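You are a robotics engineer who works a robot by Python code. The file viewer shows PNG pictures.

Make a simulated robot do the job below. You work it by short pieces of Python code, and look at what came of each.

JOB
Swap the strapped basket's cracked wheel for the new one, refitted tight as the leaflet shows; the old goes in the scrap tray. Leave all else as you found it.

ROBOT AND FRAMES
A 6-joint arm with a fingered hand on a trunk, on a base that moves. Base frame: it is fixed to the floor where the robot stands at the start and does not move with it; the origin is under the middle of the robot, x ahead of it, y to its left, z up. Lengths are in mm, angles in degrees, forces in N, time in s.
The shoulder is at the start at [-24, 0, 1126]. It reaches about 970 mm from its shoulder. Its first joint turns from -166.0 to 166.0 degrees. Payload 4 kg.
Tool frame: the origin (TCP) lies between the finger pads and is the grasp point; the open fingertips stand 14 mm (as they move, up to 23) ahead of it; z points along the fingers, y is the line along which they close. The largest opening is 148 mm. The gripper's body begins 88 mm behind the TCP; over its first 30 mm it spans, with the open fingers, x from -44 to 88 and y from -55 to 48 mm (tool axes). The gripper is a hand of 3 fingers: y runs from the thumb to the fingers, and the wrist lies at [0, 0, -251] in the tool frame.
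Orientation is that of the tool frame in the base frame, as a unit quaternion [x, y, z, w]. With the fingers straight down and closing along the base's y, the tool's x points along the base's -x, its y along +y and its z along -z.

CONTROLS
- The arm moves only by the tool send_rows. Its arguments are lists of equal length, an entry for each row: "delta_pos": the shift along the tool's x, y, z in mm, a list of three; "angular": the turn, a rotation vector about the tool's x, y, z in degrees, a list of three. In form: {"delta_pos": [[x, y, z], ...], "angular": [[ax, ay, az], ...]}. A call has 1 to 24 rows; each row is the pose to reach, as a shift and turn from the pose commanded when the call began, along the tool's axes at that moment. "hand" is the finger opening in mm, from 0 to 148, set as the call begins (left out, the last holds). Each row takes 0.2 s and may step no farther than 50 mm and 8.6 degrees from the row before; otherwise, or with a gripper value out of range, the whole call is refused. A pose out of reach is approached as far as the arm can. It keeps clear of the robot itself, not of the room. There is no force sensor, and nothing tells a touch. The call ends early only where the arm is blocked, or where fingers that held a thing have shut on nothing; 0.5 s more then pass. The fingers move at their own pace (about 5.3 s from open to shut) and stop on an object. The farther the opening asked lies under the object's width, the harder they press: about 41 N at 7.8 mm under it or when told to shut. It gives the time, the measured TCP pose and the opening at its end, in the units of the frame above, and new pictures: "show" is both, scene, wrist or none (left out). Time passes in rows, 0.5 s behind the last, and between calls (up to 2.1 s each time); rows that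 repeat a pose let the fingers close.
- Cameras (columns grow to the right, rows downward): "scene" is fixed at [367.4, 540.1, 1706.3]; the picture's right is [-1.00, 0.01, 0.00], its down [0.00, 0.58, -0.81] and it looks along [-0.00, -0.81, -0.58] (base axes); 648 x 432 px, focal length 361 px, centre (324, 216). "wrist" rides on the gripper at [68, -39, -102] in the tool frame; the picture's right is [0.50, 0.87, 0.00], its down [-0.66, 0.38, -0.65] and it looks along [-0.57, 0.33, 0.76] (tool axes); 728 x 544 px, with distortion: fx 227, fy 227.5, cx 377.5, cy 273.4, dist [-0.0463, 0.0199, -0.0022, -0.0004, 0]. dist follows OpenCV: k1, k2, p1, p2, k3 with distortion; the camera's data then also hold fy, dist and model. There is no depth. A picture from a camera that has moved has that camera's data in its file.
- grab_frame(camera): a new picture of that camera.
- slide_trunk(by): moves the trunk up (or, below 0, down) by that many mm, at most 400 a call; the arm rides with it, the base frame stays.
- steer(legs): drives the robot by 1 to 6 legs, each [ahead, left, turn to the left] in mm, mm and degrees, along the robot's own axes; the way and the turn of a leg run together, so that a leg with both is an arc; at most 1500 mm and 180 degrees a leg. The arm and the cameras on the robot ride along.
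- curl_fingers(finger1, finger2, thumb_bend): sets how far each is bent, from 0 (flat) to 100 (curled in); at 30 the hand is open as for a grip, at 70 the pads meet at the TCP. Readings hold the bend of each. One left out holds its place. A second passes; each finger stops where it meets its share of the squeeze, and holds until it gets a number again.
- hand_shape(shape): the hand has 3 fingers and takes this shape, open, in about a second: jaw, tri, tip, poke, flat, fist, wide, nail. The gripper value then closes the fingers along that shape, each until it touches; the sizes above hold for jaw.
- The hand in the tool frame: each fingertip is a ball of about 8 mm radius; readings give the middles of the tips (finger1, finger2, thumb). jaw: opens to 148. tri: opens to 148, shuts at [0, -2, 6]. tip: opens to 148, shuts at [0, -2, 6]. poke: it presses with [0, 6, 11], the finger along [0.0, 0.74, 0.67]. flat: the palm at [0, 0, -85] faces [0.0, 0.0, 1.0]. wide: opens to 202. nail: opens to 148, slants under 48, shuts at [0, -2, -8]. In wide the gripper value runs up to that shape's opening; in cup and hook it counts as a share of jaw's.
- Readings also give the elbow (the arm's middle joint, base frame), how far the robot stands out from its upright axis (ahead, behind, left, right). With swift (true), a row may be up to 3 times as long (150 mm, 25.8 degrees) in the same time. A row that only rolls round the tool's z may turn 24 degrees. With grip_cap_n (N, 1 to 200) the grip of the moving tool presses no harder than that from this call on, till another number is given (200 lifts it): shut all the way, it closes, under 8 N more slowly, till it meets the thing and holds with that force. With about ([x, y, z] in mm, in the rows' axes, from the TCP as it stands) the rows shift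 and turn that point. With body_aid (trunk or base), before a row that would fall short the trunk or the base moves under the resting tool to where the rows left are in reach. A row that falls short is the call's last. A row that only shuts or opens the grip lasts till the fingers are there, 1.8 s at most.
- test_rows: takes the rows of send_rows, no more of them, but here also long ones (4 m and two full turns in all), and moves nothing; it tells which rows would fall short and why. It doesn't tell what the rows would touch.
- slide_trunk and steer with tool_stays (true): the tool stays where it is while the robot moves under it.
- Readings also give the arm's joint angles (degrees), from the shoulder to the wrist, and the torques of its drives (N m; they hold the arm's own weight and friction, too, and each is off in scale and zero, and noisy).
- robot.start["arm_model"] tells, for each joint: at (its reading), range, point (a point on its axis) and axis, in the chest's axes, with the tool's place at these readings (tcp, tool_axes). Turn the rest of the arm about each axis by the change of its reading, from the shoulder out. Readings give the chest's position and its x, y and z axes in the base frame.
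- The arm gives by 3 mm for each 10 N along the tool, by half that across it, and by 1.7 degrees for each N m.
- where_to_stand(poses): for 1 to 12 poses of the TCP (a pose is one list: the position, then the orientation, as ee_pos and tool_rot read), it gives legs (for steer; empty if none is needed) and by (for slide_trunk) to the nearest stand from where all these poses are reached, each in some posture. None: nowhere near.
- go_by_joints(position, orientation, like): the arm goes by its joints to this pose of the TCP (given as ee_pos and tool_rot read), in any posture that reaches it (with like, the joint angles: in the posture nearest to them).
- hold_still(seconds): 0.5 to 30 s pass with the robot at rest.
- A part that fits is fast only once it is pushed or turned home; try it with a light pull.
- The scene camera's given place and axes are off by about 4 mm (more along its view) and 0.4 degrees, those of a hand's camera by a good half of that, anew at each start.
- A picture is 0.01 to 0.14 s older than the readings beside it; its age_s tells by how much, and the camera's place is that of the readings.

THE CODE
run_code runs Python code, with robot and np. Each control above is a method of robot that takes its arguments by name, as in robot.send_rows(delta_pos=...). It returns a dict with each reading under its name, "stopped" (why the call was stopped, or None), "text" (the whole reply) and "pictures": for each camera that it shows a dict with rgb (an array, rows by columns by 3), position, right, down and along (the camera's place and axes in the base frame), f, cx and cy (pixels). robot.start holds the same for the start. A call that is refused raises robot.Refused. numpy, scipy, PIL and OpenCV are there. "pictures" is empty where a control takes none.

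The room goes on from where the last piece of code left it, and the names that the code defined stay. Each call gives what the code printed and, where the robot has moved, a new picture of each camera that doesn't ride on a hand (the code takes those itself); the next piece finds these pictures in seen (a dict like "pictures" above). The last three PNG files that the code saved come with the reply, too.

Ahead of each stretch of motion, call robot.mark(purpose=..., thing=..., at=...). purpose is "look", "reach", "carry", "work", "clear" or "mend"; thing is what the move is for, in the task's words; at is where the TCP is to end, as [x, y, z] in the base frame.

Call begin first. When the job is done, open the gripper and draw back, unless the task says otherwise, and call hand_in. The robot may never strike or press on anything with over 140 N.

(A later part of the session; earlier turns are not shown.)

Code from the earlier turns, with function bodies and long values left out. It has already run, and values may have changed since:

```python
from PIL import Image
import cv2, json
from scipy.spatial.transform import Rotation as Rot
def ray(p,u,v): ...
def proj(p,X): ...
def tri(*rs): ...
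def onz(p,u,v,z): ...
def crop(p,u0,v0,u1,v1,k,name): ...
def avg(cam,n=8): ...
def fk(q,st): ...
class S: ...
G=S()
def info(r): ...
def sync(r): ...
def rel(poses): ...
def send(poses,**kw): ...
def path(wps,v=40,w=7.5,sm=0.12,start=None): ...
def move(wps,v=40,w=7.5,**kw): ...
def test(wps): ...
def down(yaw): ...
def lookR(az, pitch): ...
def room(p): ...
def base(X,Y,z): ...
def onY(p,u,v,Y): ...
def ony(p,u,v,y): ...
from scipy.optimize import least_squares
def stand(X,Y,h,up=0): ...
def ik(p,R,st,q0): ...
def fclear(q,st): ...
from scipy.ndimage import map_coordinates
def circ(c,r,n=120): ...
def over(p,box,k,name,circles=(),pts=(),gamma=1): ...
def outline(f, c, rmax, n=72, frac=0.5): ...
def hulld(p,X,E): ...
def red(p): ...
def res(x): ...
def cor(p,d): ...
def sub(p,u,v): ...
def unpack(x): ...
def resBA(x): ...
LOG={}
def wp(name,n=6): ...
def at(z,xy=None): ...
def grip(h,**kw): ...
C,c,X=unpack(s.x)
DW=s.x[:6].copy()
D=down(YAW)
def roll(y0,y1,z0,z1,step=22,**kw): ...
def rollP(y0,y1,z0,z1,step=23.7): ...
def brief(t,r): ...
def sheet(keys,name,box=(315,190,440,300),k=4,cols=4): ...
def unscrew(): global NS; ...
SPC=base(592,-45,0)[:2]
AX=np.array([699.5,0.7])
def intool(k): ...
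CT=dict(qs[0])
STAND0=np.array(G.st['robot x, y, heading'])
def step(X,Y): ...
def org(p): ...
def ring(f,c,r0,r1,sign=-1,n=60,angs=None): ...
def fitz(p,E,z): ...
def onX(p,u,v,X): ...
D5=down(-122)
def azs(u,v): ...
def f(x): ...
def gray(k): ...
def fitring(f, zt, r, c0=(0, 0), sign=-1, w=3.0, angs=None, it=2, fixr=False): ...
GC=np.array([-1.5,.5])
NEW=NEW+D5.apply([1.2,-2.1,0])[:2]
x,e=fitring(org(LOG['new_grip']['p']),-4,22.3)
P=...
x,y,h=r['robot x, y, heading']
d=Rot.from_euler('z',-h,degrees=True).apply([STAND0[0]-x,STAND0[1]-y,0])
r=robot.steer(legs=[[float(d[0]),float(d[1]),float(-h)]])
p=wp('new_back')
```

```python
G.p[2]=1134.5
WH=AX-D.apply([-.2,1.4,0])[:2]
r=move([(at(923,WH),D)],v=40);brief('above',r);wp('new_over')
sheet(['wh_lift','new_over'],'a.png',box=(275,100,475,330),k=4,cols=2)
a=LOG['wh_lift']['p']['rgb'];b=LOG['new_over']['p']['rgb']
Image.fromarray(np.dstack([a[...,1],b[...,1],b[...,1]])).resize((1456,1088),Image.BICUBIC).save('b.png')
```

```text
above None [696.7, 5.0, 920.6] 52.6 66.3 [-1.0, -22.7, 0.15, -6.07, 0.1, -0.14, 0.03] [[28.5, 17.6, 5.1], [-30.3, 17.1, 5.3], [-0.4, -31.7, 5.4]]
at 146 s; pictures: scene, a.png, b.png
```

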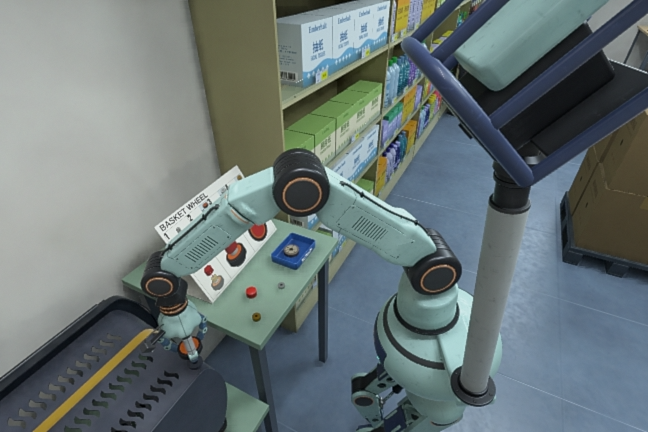

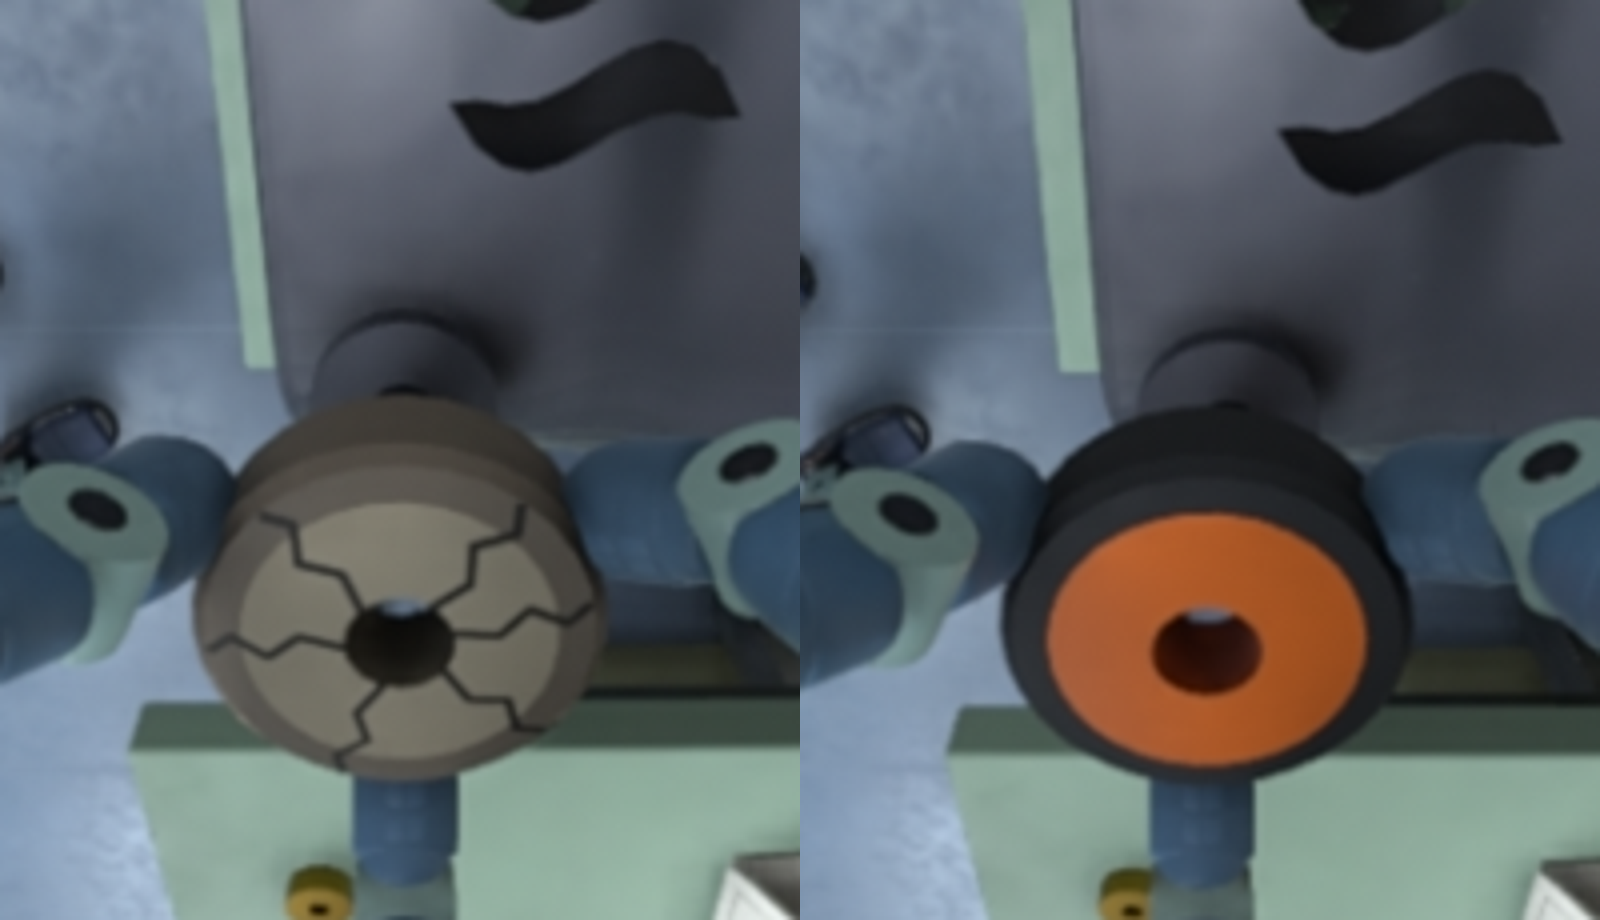

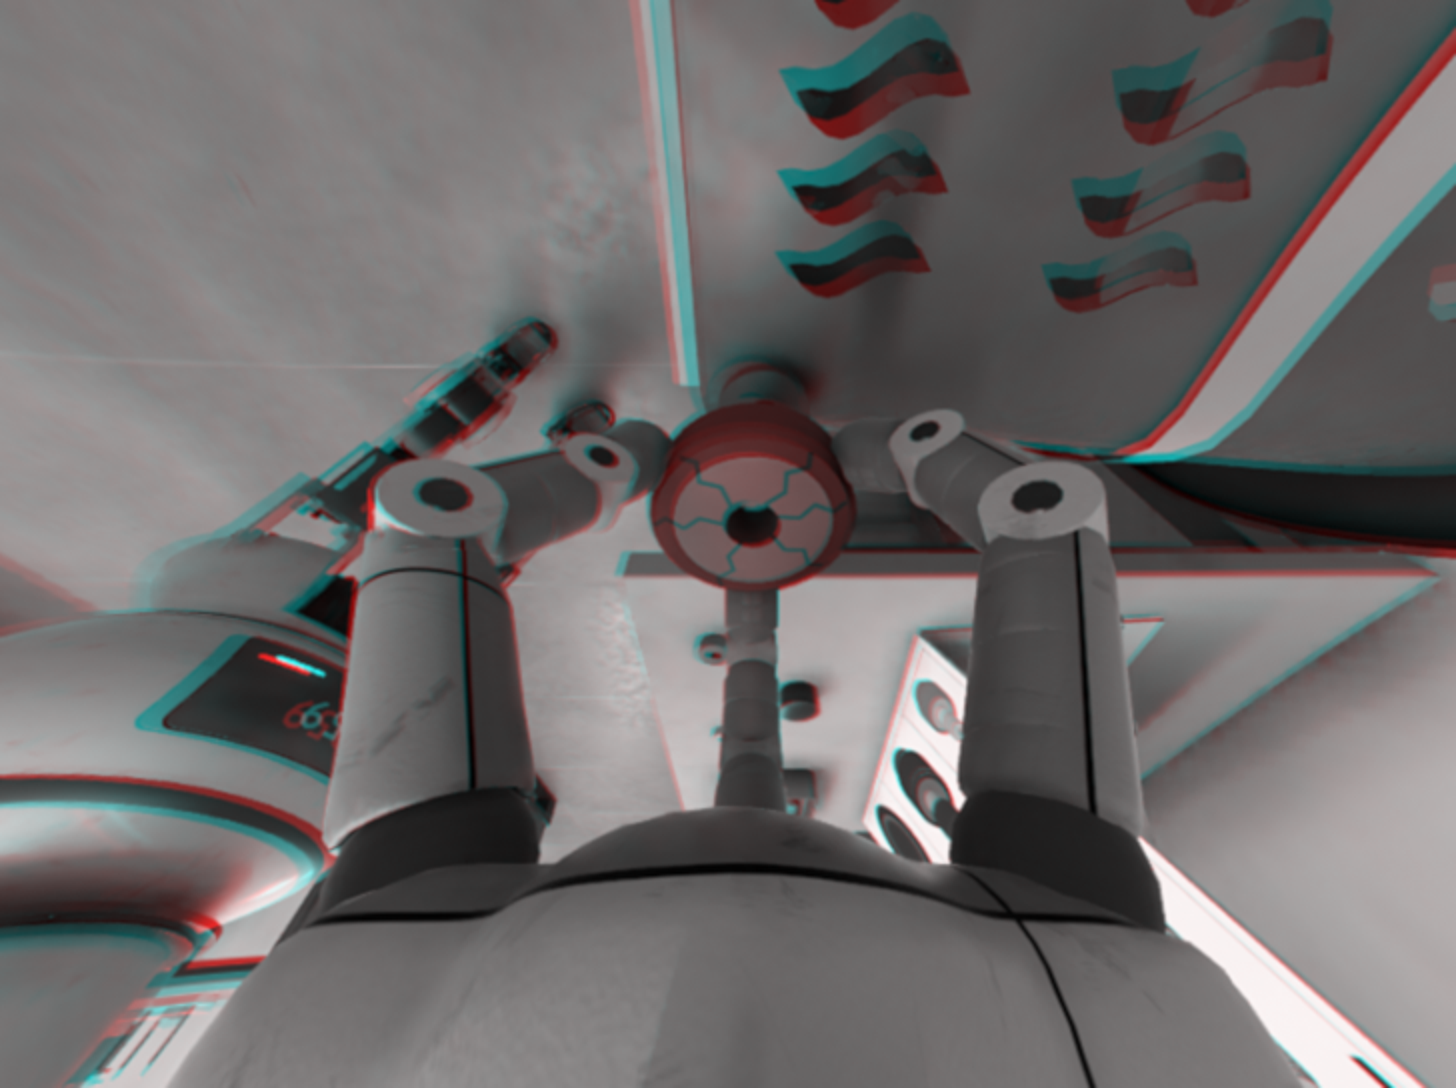

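```python
pl_=cor(LOG['wh_lift']['p'],DW);w6=C['w6']
pairs=[((775,251),(768,228)),((919,257),(866,222)),((777,171),(768,163)),((935,178),(874,165)),((779,71),(768,96)),((957,74),(883,98)),((1041,264),(954,230)),((1188,268),(1055,231)),((1072,179),(967,169)),((1241,182),(1077,168)),((1112,70),(983,99))]
L3=[]
for a_,b_ in pairs:
    t=tri(ray(pl_,a_[0]/2-.25,a_[1]/2-.25),ray(w6,b_[0]/2-.25,b_[1]/2-.25));print(room(t[0]),t[1]);L3.append(t[0])
# side view for the heights of the slots
for a_,b_,c_ in [((768,228),(300+645/6,40+685/6),(150+283/10,320+588/10)),((866,222),(300+580/6,40+800/6),(150+145/10,320+505/10))]:
    t=tri(ray(w6,a_[0]/2-.25,a_[1]/2-.25),ray(C['w3'],b_[0]-.5,b_[1]-.5),ray(C['s'],c_[0]-.5,c_[1]-.5));print('side',room(t[0]),t[1])
print(robot.test_rows(delta_pos=[[0,0,0]],angular=[[0,0,0]])['text'],G.p, [G.p+G.R.apply(f) for f in G.st['fingertips']])
```

```text
[633. 362. 790.] [0.2, 0.2]
[678. 370. 854.] [0.8, 0.8]
[630. 391. 862.] [0.9, 0.9]
[679. 390. 849.] [1.1, 1.1]
[633. 419. 778.] [0.3, 0.3]
[681. 413. 842.] [0.9, 0.9]
[725. 366. 842.] [0.4, 0.4]
[773. 366. 849.] [0.7, 0.7]
[724. 389. 845.] [0.6, 0.6]
[770. 389. 854.] [1.4, 1.4]
[724. 412. 844.] [0.6, 0.6]
side [632. 368. 846.] [1.2, 0.3, 1.3]
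side [679. 370. 849.] [0.3, 0.4, 0.3]
every row is in reach
fingertips at the last pose, as now bent (base frame): [[731.0, 7.0, 917.0], [682.0, -25.0, 917.0], [680.0, 32.0, 917.0]] [698.90523946   1.9830666  923.        ] [array([732.39299767,   2.7446771 , 917.9       ]), array([682.80684875, -28.86076287, 917.7       ]), array([681.30471383,  28.35106799, 917.6       ])]
at 146 s; pictures: scene
```

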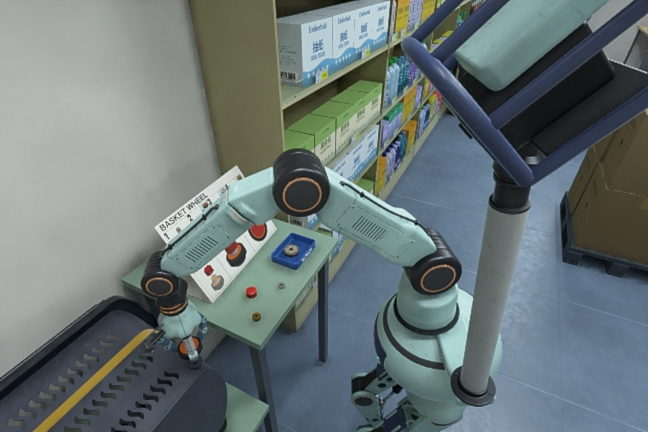

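```python
import re
def resync(n=10):
    rng=np.random.default_rng(1);data=[]
    for i in range(n):
        d=rng.uniform(-150,150,3);d[2]-=100;w=np.r_[rng.uniform(-35,35,2),rng.uniform(-100,100)]
        t=robot.test_rows(delta_pos=[d.tolist()],angular=[w.tolist()])['text']
        data.append((d,Rot.from_rotvec(np.radians(w)),np.array(json.loads(re.search(r'frame\): (\[\[.*\]\])',t).group(1)))))
    T0=np.array(G.st['fingertips'])
    def f(x):
        R=Rot.from_rotvec(x[3:6])*G.R;T=T0+x[6:].reshape(3,3)
        return np.concatenate([(x[:3]+R.apply(d+W.apply(T))-Y).ravel()/.3 for d,W,Y in data]+[x[6:]/.5])
    s=least_squares(f,np.r_[G.p,np.zeros(12)]);print('shift',(s.x[:3]-G.p).round(2),'turn',np.degrees(s.x[3:6]).round(2),'res',np.std(s.fun).round(2))
    return s.x[:3],Rot.from_rotvec(s.x[3:6])*G.R
np_,nR=resync()
# landmarks, defined by the reference picture at its commanded pose
def camat(pos,R):
    q=dict(CT);q['position']=pos+R.apply(CT['position'])
    for n in ('right','down','along'): q[n]=R.apply(CT[n])
    return q
def locate(key,ref):
    a=cv2.cvtColor(LOG[ref]['p']['rgb'],cv2.COLOR_RGB2GRAY);b=cv2.cvtColor(LOG[key]['p']['rgb'],cv2.COLOR_RGB2GRAY)
    p0,R0_=LOG[ref]['cmd'];c0=camat(p0,R0_)
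    F=[(u/2-.25,v/2-.25,848) for (u,v),_ in pairs]+[(615/2,574/2,802),(1430/2,570/2,802),(917/2,634/2,807),(1160/2,618/2,805),(673/2,384/2,471)]
    U=np.array([f[:2] for f in F],np.float32);X=[]
    for u,v,z in F:
        o,d=ray(c0,u,v);X.append(o+d*(z-o[2])/d[2])
    X=np.array(X);st=LOG[key]['st'];g=proj(camat(np.array(st['ee_pos']),Rot.from_quat(st['tool_rot'])),X).astype(np.float32)
    W=[]
    for u,q in zip(U,g):
        T=cv2.getRectSubPix(a.astype(np.float32),(13,13),tuple(map(float,u)));I=cv2.getRectSubPix(b.astype(np.float32),(23,23),tuple(map(float,q)))
        M=cv2.matchTemplate(cv2.resize(I,None,fx=8,fy=8,interpolation=cv2.INTER_CUBIC),cv2.resize(T,None,fx=8,fy=8,interpolation=cv2.INTER_CUBIC),cv2.TM_CCOEFF_NORMED)
        W.append(q+np.array(cv2.minMaxLoc(M)[3])/8-5)
    s=least_squares(lambda x:(proj(camat(p0+x[:3],Rot.from_rotvec(np.radians(x[3:]))*R0_),X)-W).ravel(),np.zeros(6),loss='cauchy',f_scale=.3)
    print('vs ref',s.x.round(2),'med res',np.median(abs(s.fun)).round(2));return p0+s.x[:3]
print(locate('new_over','wh_lift'),np_)
```

```text
shift [-1.17  3.29 -1.08] turn [ 0.09 -0.17 -0.08] res 0.94
vs ref [-1.96  5.54  1.64  0.18  0.42  0.17] med res 0.07
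[697.54178931   6.23738862 923.64177693] [697.73817583   5.27305002 921.92177863]
at 146 s; pictures: scene
```

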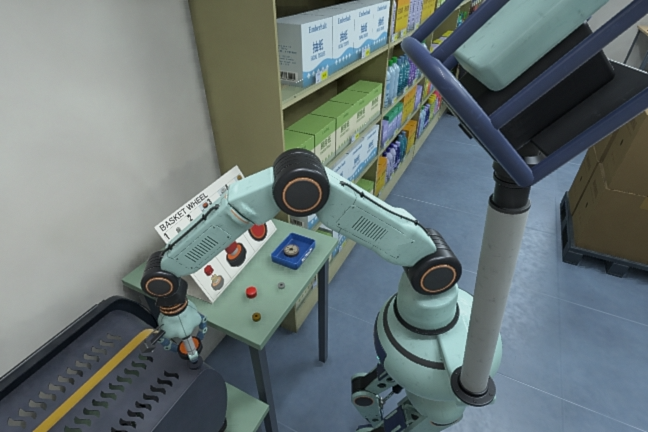

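```python
G.p,G.R=np_,nR
WH=WH+[.1,-.5]
r=send([(at(z,WH),D) for z in (921,919,914,906,897,891,888)]);brief('thread',r);wp('new_thread')
k='new_thread';xw,e=fitring(org(LOG[k]['p']),-3.8,22.3);print('wheel',xw,e)
q=dict(CT);q['rgb']=LOG[k]['p']['rgb'];over(q,(335,220,420,310),12,'a.png',[([xw[0],xw[1],-14],3),([xw[0],xw[1],-3.8],4),([xw[0],xw[1],-3.8],7.5),([xw[0],xw[1],16.5],7)])
q=dict(CT);q['rgb']=LOG['wh_grip']['p']['rgb'];over(q,(335,220,420,310),12,'b.png',[([-1.4,.32,-33],3),([-1.4,.32,-3.5],7.5),([-1.4,.32,-2.5],7)])
```

```text
thread None [698.7, 3.1, 887.2] 52.6 66.5 [-0.92, -22.86, 0.07, -5.82, 0.1, -0.15, 0.06] [[28.5, 17.6, 5.1], [-30.3, 17.1, 5.3], [-0.4, -31.7, 5.4]]
wheel [-2.09  2.   22.28] 0.06
at 148 s; pictures: scene, a.png, b.png
```

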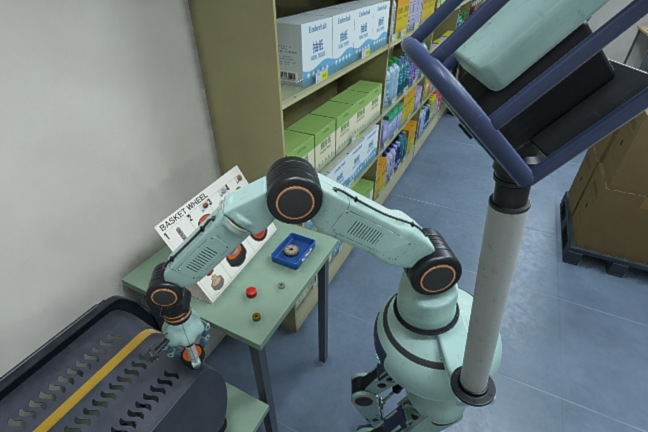

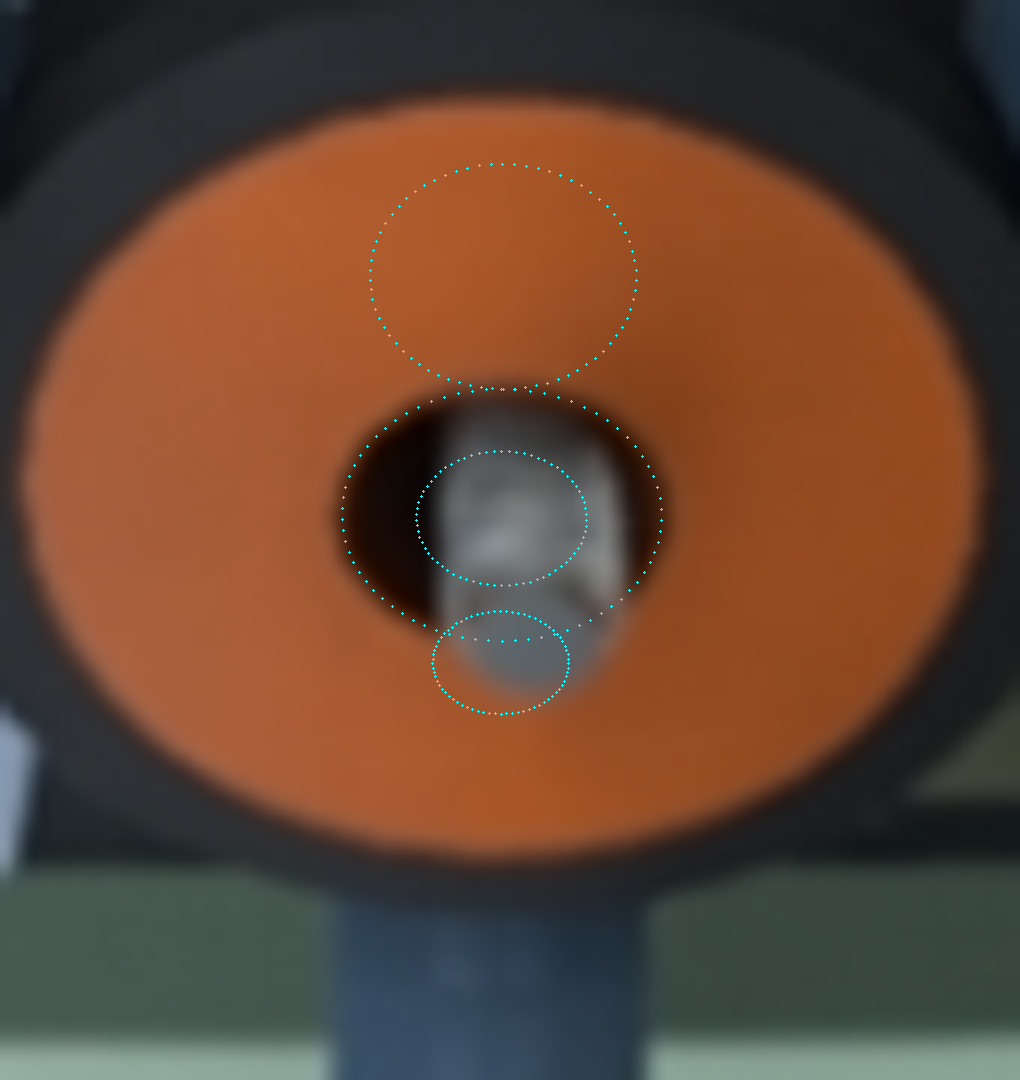

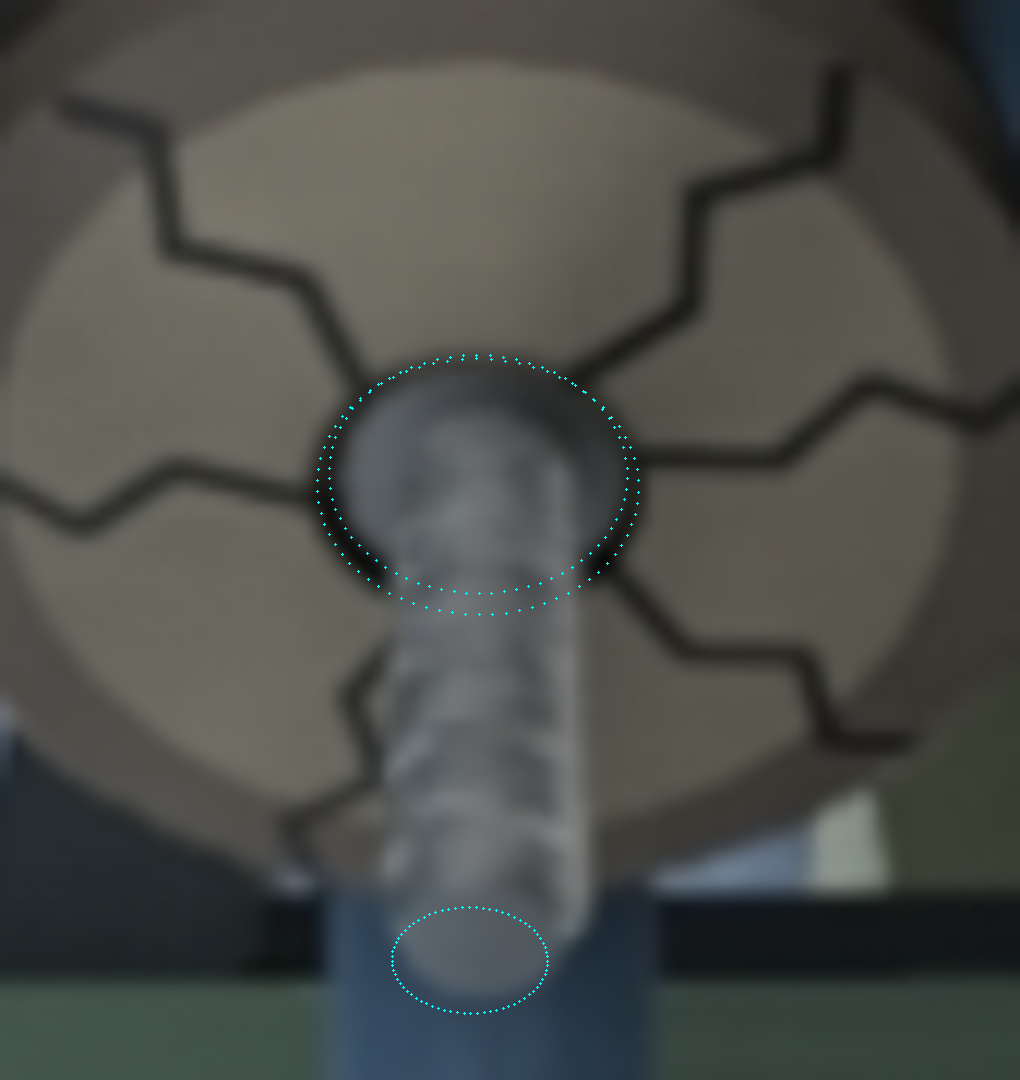

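```python
WH=WH+[1.2,0.0]
r=send([(at(z,WH),D) for z in (887,885,883,881,879)]);brief('enter',r);wp('new_enter');keys=['new_enter']
if r['joint torques'][1]<-20.5:
    r=send([(at(z,WH),D) for z in (875,871,868.5,867)]);brief('seat',r);wp('new_seat');keys.append('new_seat')
sheet(keys,'a.png',box=(300,170,450,330),k=6,cols=2)
```

```text
enter None [699.4, 1.9, 879.2] 52.6 66.4 [-0.92, -22.8, 0.25, -6.0, 0.1, -0.15, 0.02] [[28.5, 17.6, 5.1], [-30.3, 17.1, 5.3], [-0.4, -31.7, 5.4]]
seat None [699.8, 1.9, 867.0] 52.6 66.4 [-1.13, -21.54, 0.28, -5.49, -0.02, -0.25, 0.06] [[28.5, 17.6, 5.1], [-30.3, 17.1, 5.3], [-0.4, -31.7, 5.4]]
at 150 s; pictures: scene, a.png
```

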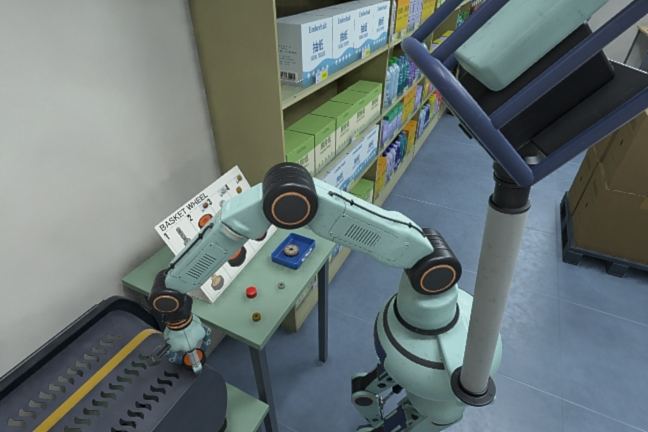

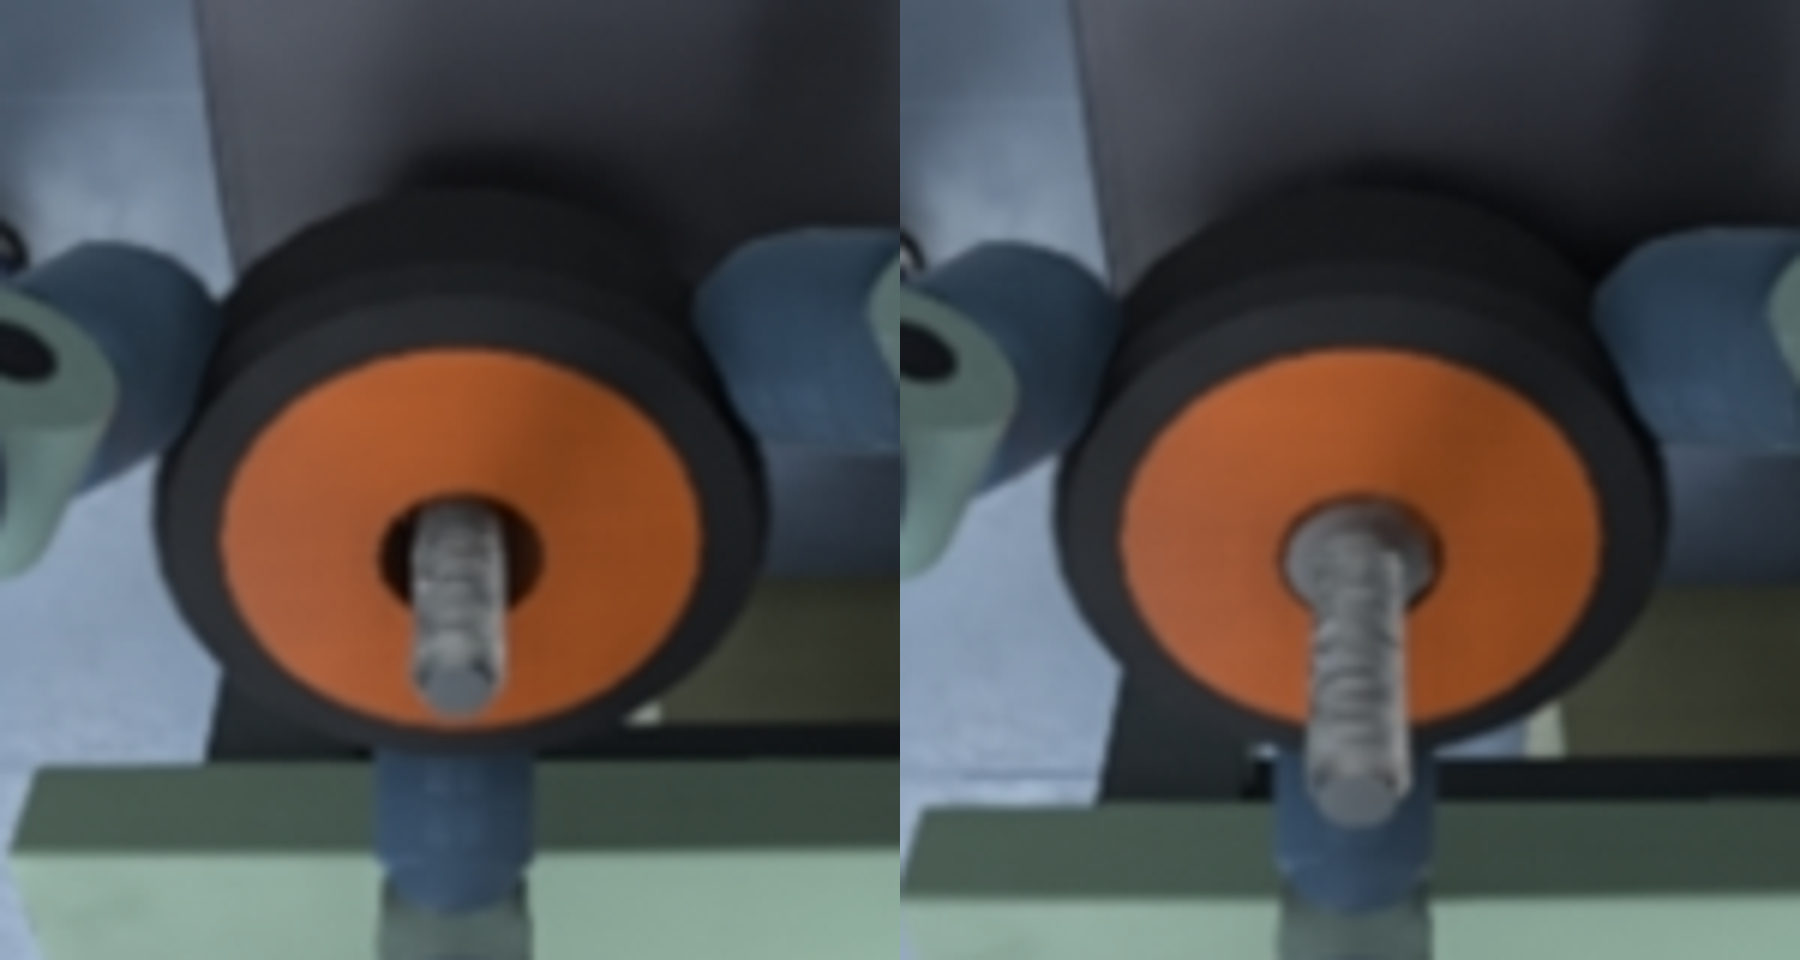

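```python
AX=np.array([700.5,0.2])
robot.mark(purpose='clear',thing='new wheel',at=at(919).tolist())
r=grip(70);brief('rel',r);wp('new_rel');assert r['grip_width']>62
r=send([(at(z),D) for z in (874,888,906,919)]);brief('up',r);wp('ref919')
print('rel',fitring(org(LOG['new_rel']['p']),-4.5,22.3),'ref',fitring(org(LOG['ref919']['p']),47.5,22.3));print(locate('ref919','wh_lift'))
SPC2=SPC+[1,-.5]
robot.mark(purpose='reach',thing='spacer',at=at(816,SPC2).round().tolist())
r=move([(at(938),D),(at(940,AX*.9+SPC2*.1),D),(at(865,SPC2),D),(at(840,SPC2),D)],v=38,hand=35);brief('above',r);wp('spc2_above')
print(fitring(-LOG['spc2_above']['p']['rgb'][...,1].astype(float)+LOG['spc2_above']['p']['rgb'][...,2],27.5,12.3,w=4))
sheet(['new_rel','ref919','spc2_above'],'a.png',box=(300,150,450,320),k=4)
```

```text
rel None [699.6, 1.9, 866.5] 70.7 66.4 [-0.77, -22.87, 0.15, -5.82, 0.14, -0.09, 0.05] [[37.4, 20.7, 6.2], [-36.7, 21.7, 5.3], [0.2, -43.2, 5.3]]
up None [699.9, -0.9, 919.7] 70.8 66.2 [-0.88, -21.42, 0.24, -6.47, 0.07, -0.02, 0.05] [[37.4, 20.7, 6.2], [-36.7, 21.7, 5.3], [0.2, -43.2, 5.3]]
rel (array([-1.77,  1.86, 22.3 ]), 0.03) ref (array([-0.44,  0.47, 22.22]), 0.05)
vs ref [ 0.29  0.48 -1.68  0.24  0.23 -0.33] med res 0.07
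[699.79212924   1.17511663 920.32075604]
above None [509.8, -309.6, 839.9] 33.7 18.4 [0.43, -18.52, 0.28, -3.65, 0.02, -0.11, 0.06] [[22.2, 12.8, 5.9], [-20.6, 12.1, 5.7], [-0.8, -25.2, 5.7]]
(array([-0.03, -0.59, 12.3 ]), 0.12)
at 155 s; pictures: scene, a.png
```

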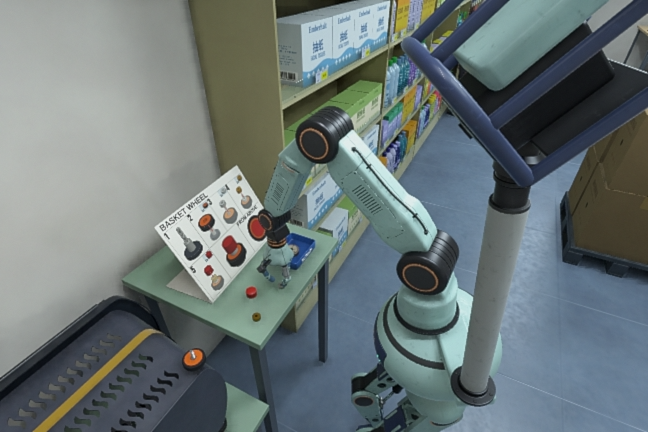

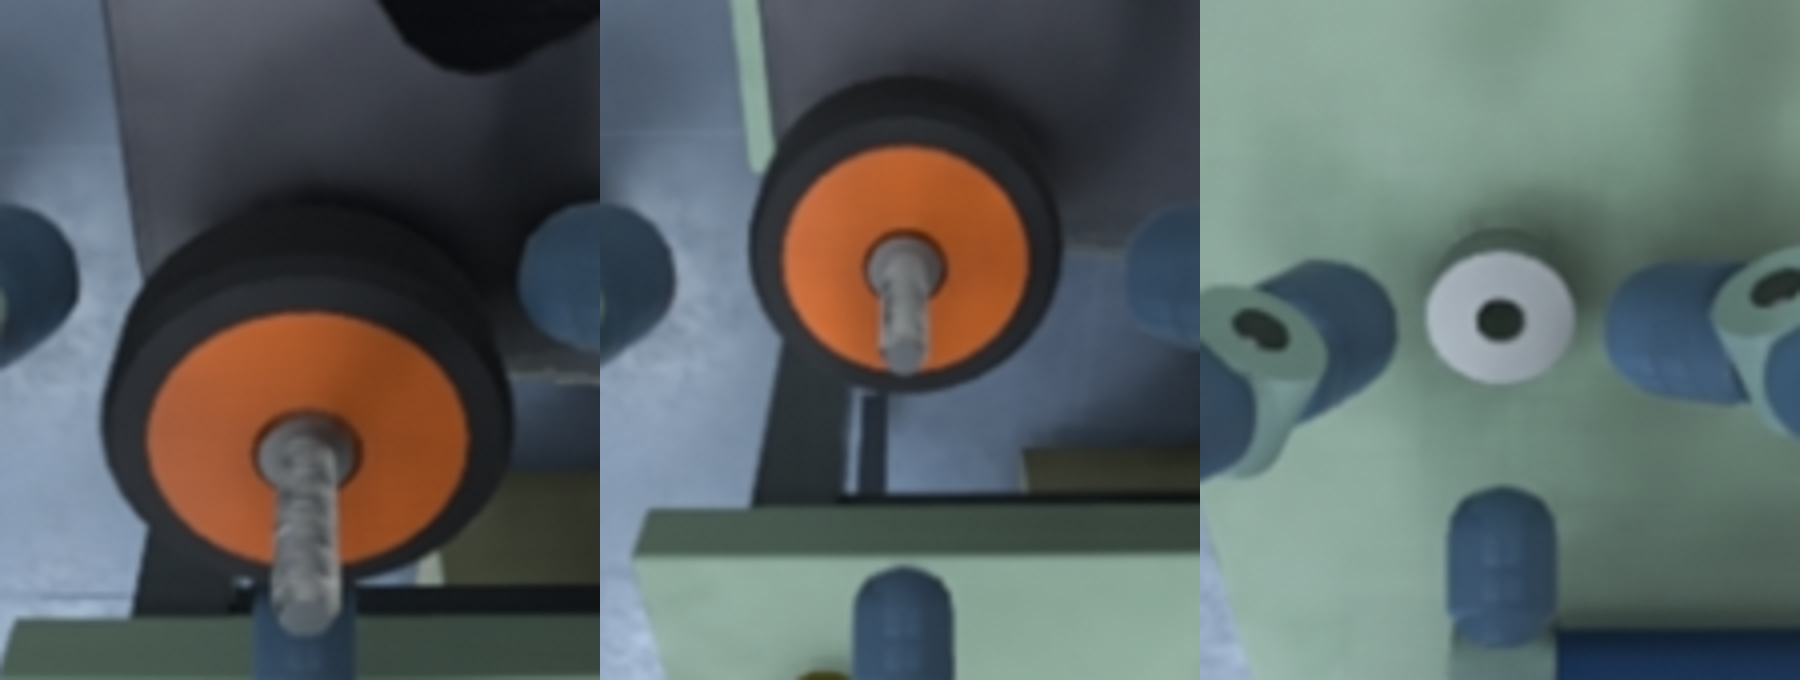

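```python
def bg(k): a=LOG[k]['p']['rgb'].astype(float);return a[...,2]-a[...,1]
def blue(k): return LOG[k]['p']['rgb'][...,2].astype(float)
print('open2',fitring(blue('spc_open2'),3.3,12.3,c0=GC,w=2))
print('set',fitring(bg('spc_set'),1.3,12.3,c0=GC,w=2),fitring(gray('spc_set'),1.3,4.3,c0=GC,sign=1,w=1.5))
print('rel',fitring(bg('spc_rel'),2,12.3,c0=GC,w=2),fitring(gray('spc_rel'),2,4.3,c0=GC,sign=1,w=1.5))
x,e=fitring(blue('spc2_above'),26.5,12.3,w=3);print(x,e,fitring(gray('spc2_above'),26.5,4.3,sign=1,w=1.5))
SPC2=SPC2+D.apply([*(x[:2]-[-1.1,.4]),0])[:2]*.8
r=send([(at(z,SPC2),D) for z in (834,825,819,816.3)]);brief('down',r);wp('spc2_open')
print(fitring(blue('spc2_open'),2.8,12.3,c0=GC,w=3))
sheet(['spc_open2','spc2_open'],'a.png',box=(300,150,450,320),k=5)
```

```text
open2 (array([-0.43, -0.06, 12.49]), 0.05)
set (array([-0.57,  0.43, 12.51]), 0.64) (array([-0.43,  0.13,  4.09]), 0.04)
rel (array([-0.16, -0.44, 12.34]), 0.13) (array([-0.26, -0.39,  4.09]), 0.04)
[ 0.44 -0.87 12.12] 0.05 (array([ 0.42, -0.85,  3.92]), 0.04)
down None [508.2, -308.1, 816.5] 33.7 17.9 [0.4, -19.28, 0.21, -3.48, 0.15, -0.14, 0.0] [[22.2, 12.8, 5.9], [-20.6, 12.1, 5.7], [-0.8, -25.2, 5.7]]
(array([-0.97,  1.13, 12.24]), 0.05)
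at 156 s; pictures: scene, a.png
```

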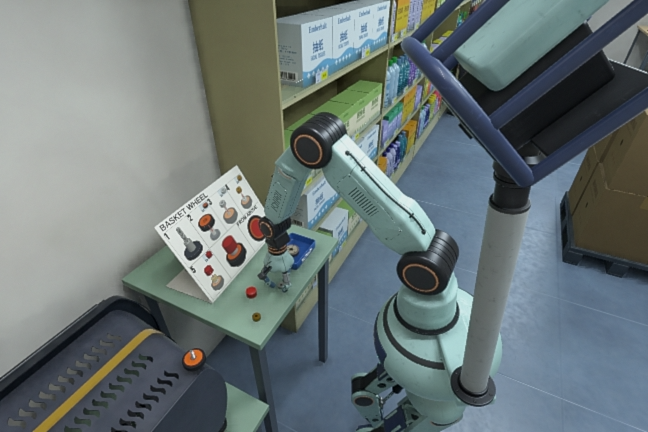

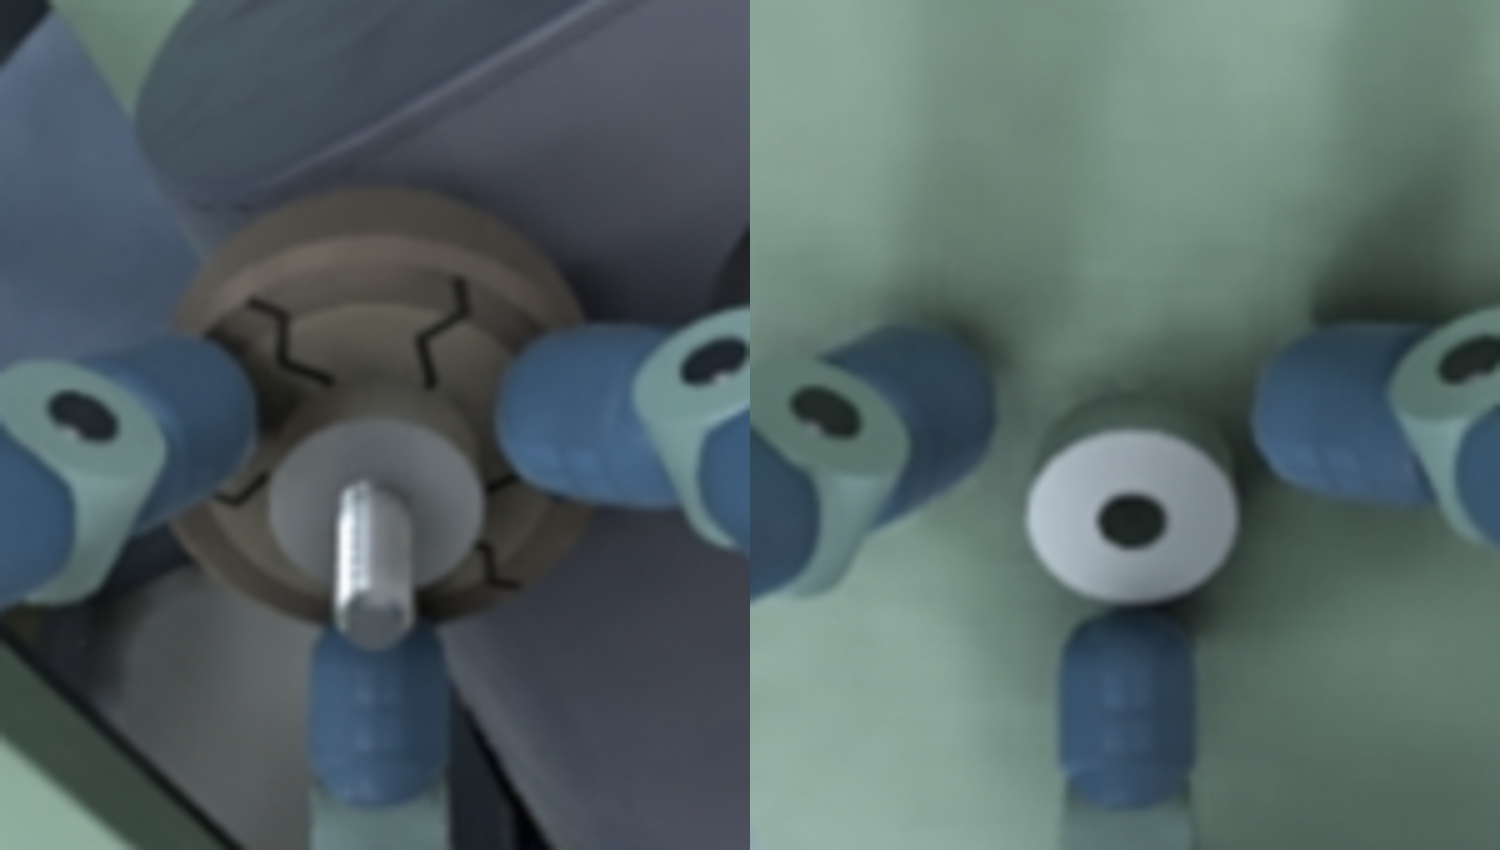

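```python
SPC2=SPC2+D.apply([-1.0,1.1,0])[:2]
r=send([(at(815.7,SPC2),D)]*5,hand=14,grip_cap_n=22);brief('grip',r);wp('spc2_grip')
x,e=fitring(gray('spc2_grip'),1.3,4.1,c0=GC,sign=1,w=2);print(x,e);keys=['spc2_grip']
if 18<r['grip_width']<27 and np.linalg.norm(x[:2]-[-.4,.1])<1.8:
    robot.mark(purpose='carry',thing='spacer',at=at(885).tolist())
    P=[(at(z,SPC2),D) for z in (820,828,842)]
    P+=path([(at(870,SPC2),D),(at(940,AX*.88+SPC2*.12),D),(at(934),D)],v=38,start=P[-1])+[(at(z),D) for z in (926,920,918,918)]
    r=send(P);brief('over',r);wp('spc2_over');keys.append('spc2_over')
sheet(keys,'a.png',box=(300,150,450,320),k=6)
```

```text
grip None [508.4, -310.0, 818.9] 19.5 17.6 [0.58, -14.79, 0.06, -2.06, 0.09, 0.13, 0.02] [[10.1, 4.9, 3.9], [-12.8, 7.5, 3.9], [-0.7, -13.1, 3.5]]
[-1.48  0.37  3.58] 0.48
over None [700.2, -0.6, 920.3] 18.9 66.2 [-1.02, -20.23, 0.28, -5.02, 0.21, -0.17, 0.0] [[8.7, 4.9, 3.4], [-12.8, 7.5, 3.9], [-0.1, -14.1, 3.8]]
at 162 s; pictures: scene, a.png
```

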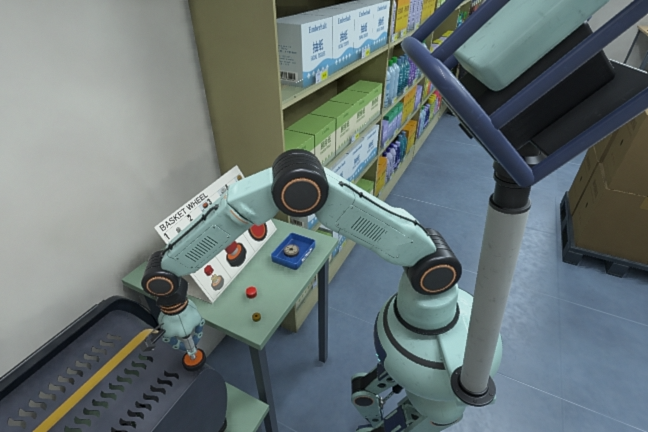

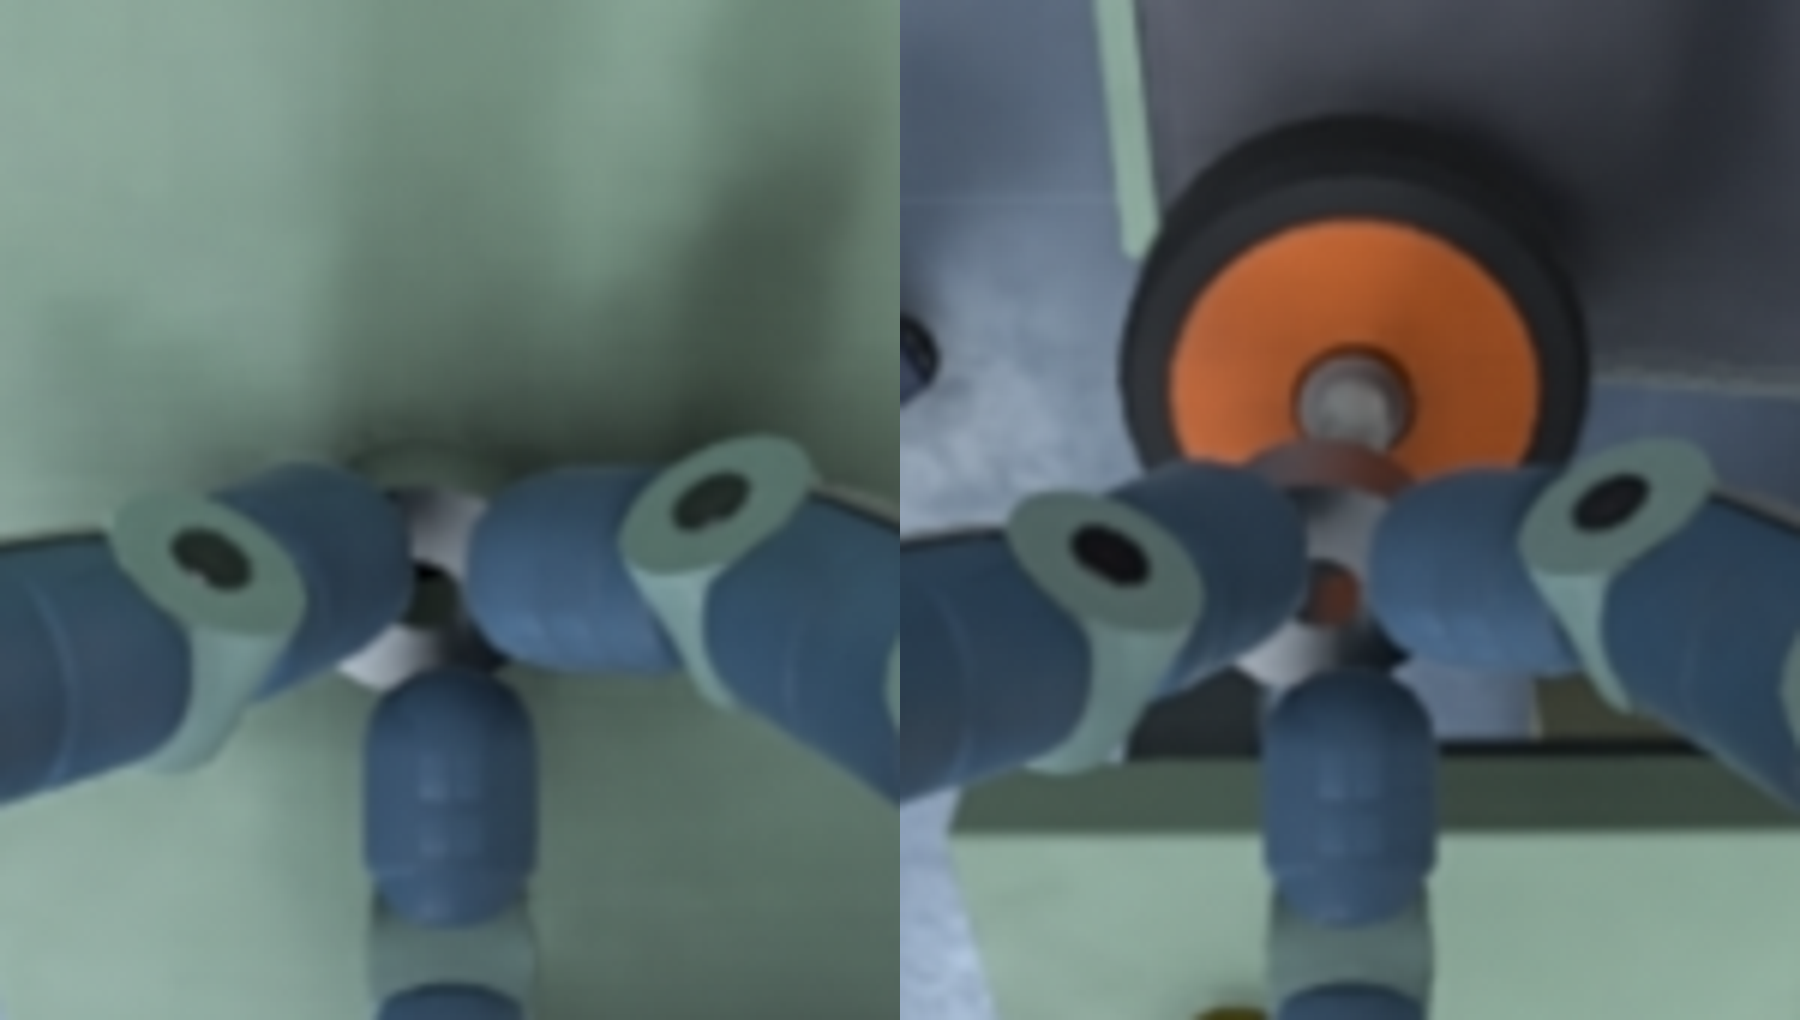

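```python
k='spc2_over';print(locate(k,'ref919'))
up=np.arange(-135,76,4)
xw,e=fitring(org(LOG[k]['p']),48.3,22.25,angs=up,w=2);print('wheel',xw,e,fitring(org(LOG['ref919']['p']),47.5,22.25,angs=up,w=2))
q=dict(CT);q['rgb']=LOG[k]['p']['rgb']
for zt in (6,8,10): print(zt,onz(CT,370.8,248.6,zt))
c8=onz(CT,370.8,248.6,8)
over(q,(335,200,420,280),14,'a.png',[(c8,4.1),(c8,12.4),(c8+[0,0,10],12.4),([*xw[:2],17.8],3)],gamma=.7)
q=dict(CT);q['rgb']=LOG['ref919']['p']['rgb'];over(q,(335,180,420,260),14,'b.png',[([-.44,.47,17],3),([-.44,.47,19],4),([-.44,.47,47.5],7)],gamma=.7)
q=dict(CT);q['rgb']=LOG['spc_lift']['p']['rgb'];over(q,(335,200,420,280),14,'c.png',[([-.43,.13,1.3],4.1),([-.43,.13,1.3],12.4),([-.43,.13,11.3],12.4)],gamma=.7)
```

```text
vs ref [ 0.37 -0.12 -0.07 -0.01 -0.02 -0.02] med res 0.06
[700.87222469   0.08379089 918.92737347]
wheel [-1.09  0.35 22.35] 0.02 (array([-0.43,  0.49, 22.22]), 0.02)
6 [-1.2 -2.3  6. ]
8 [-2.5 -1.6  8. ]
10 [-3.7 -1.  10. ]
at 162 s; pictures: a.png, b.png, c.png
```

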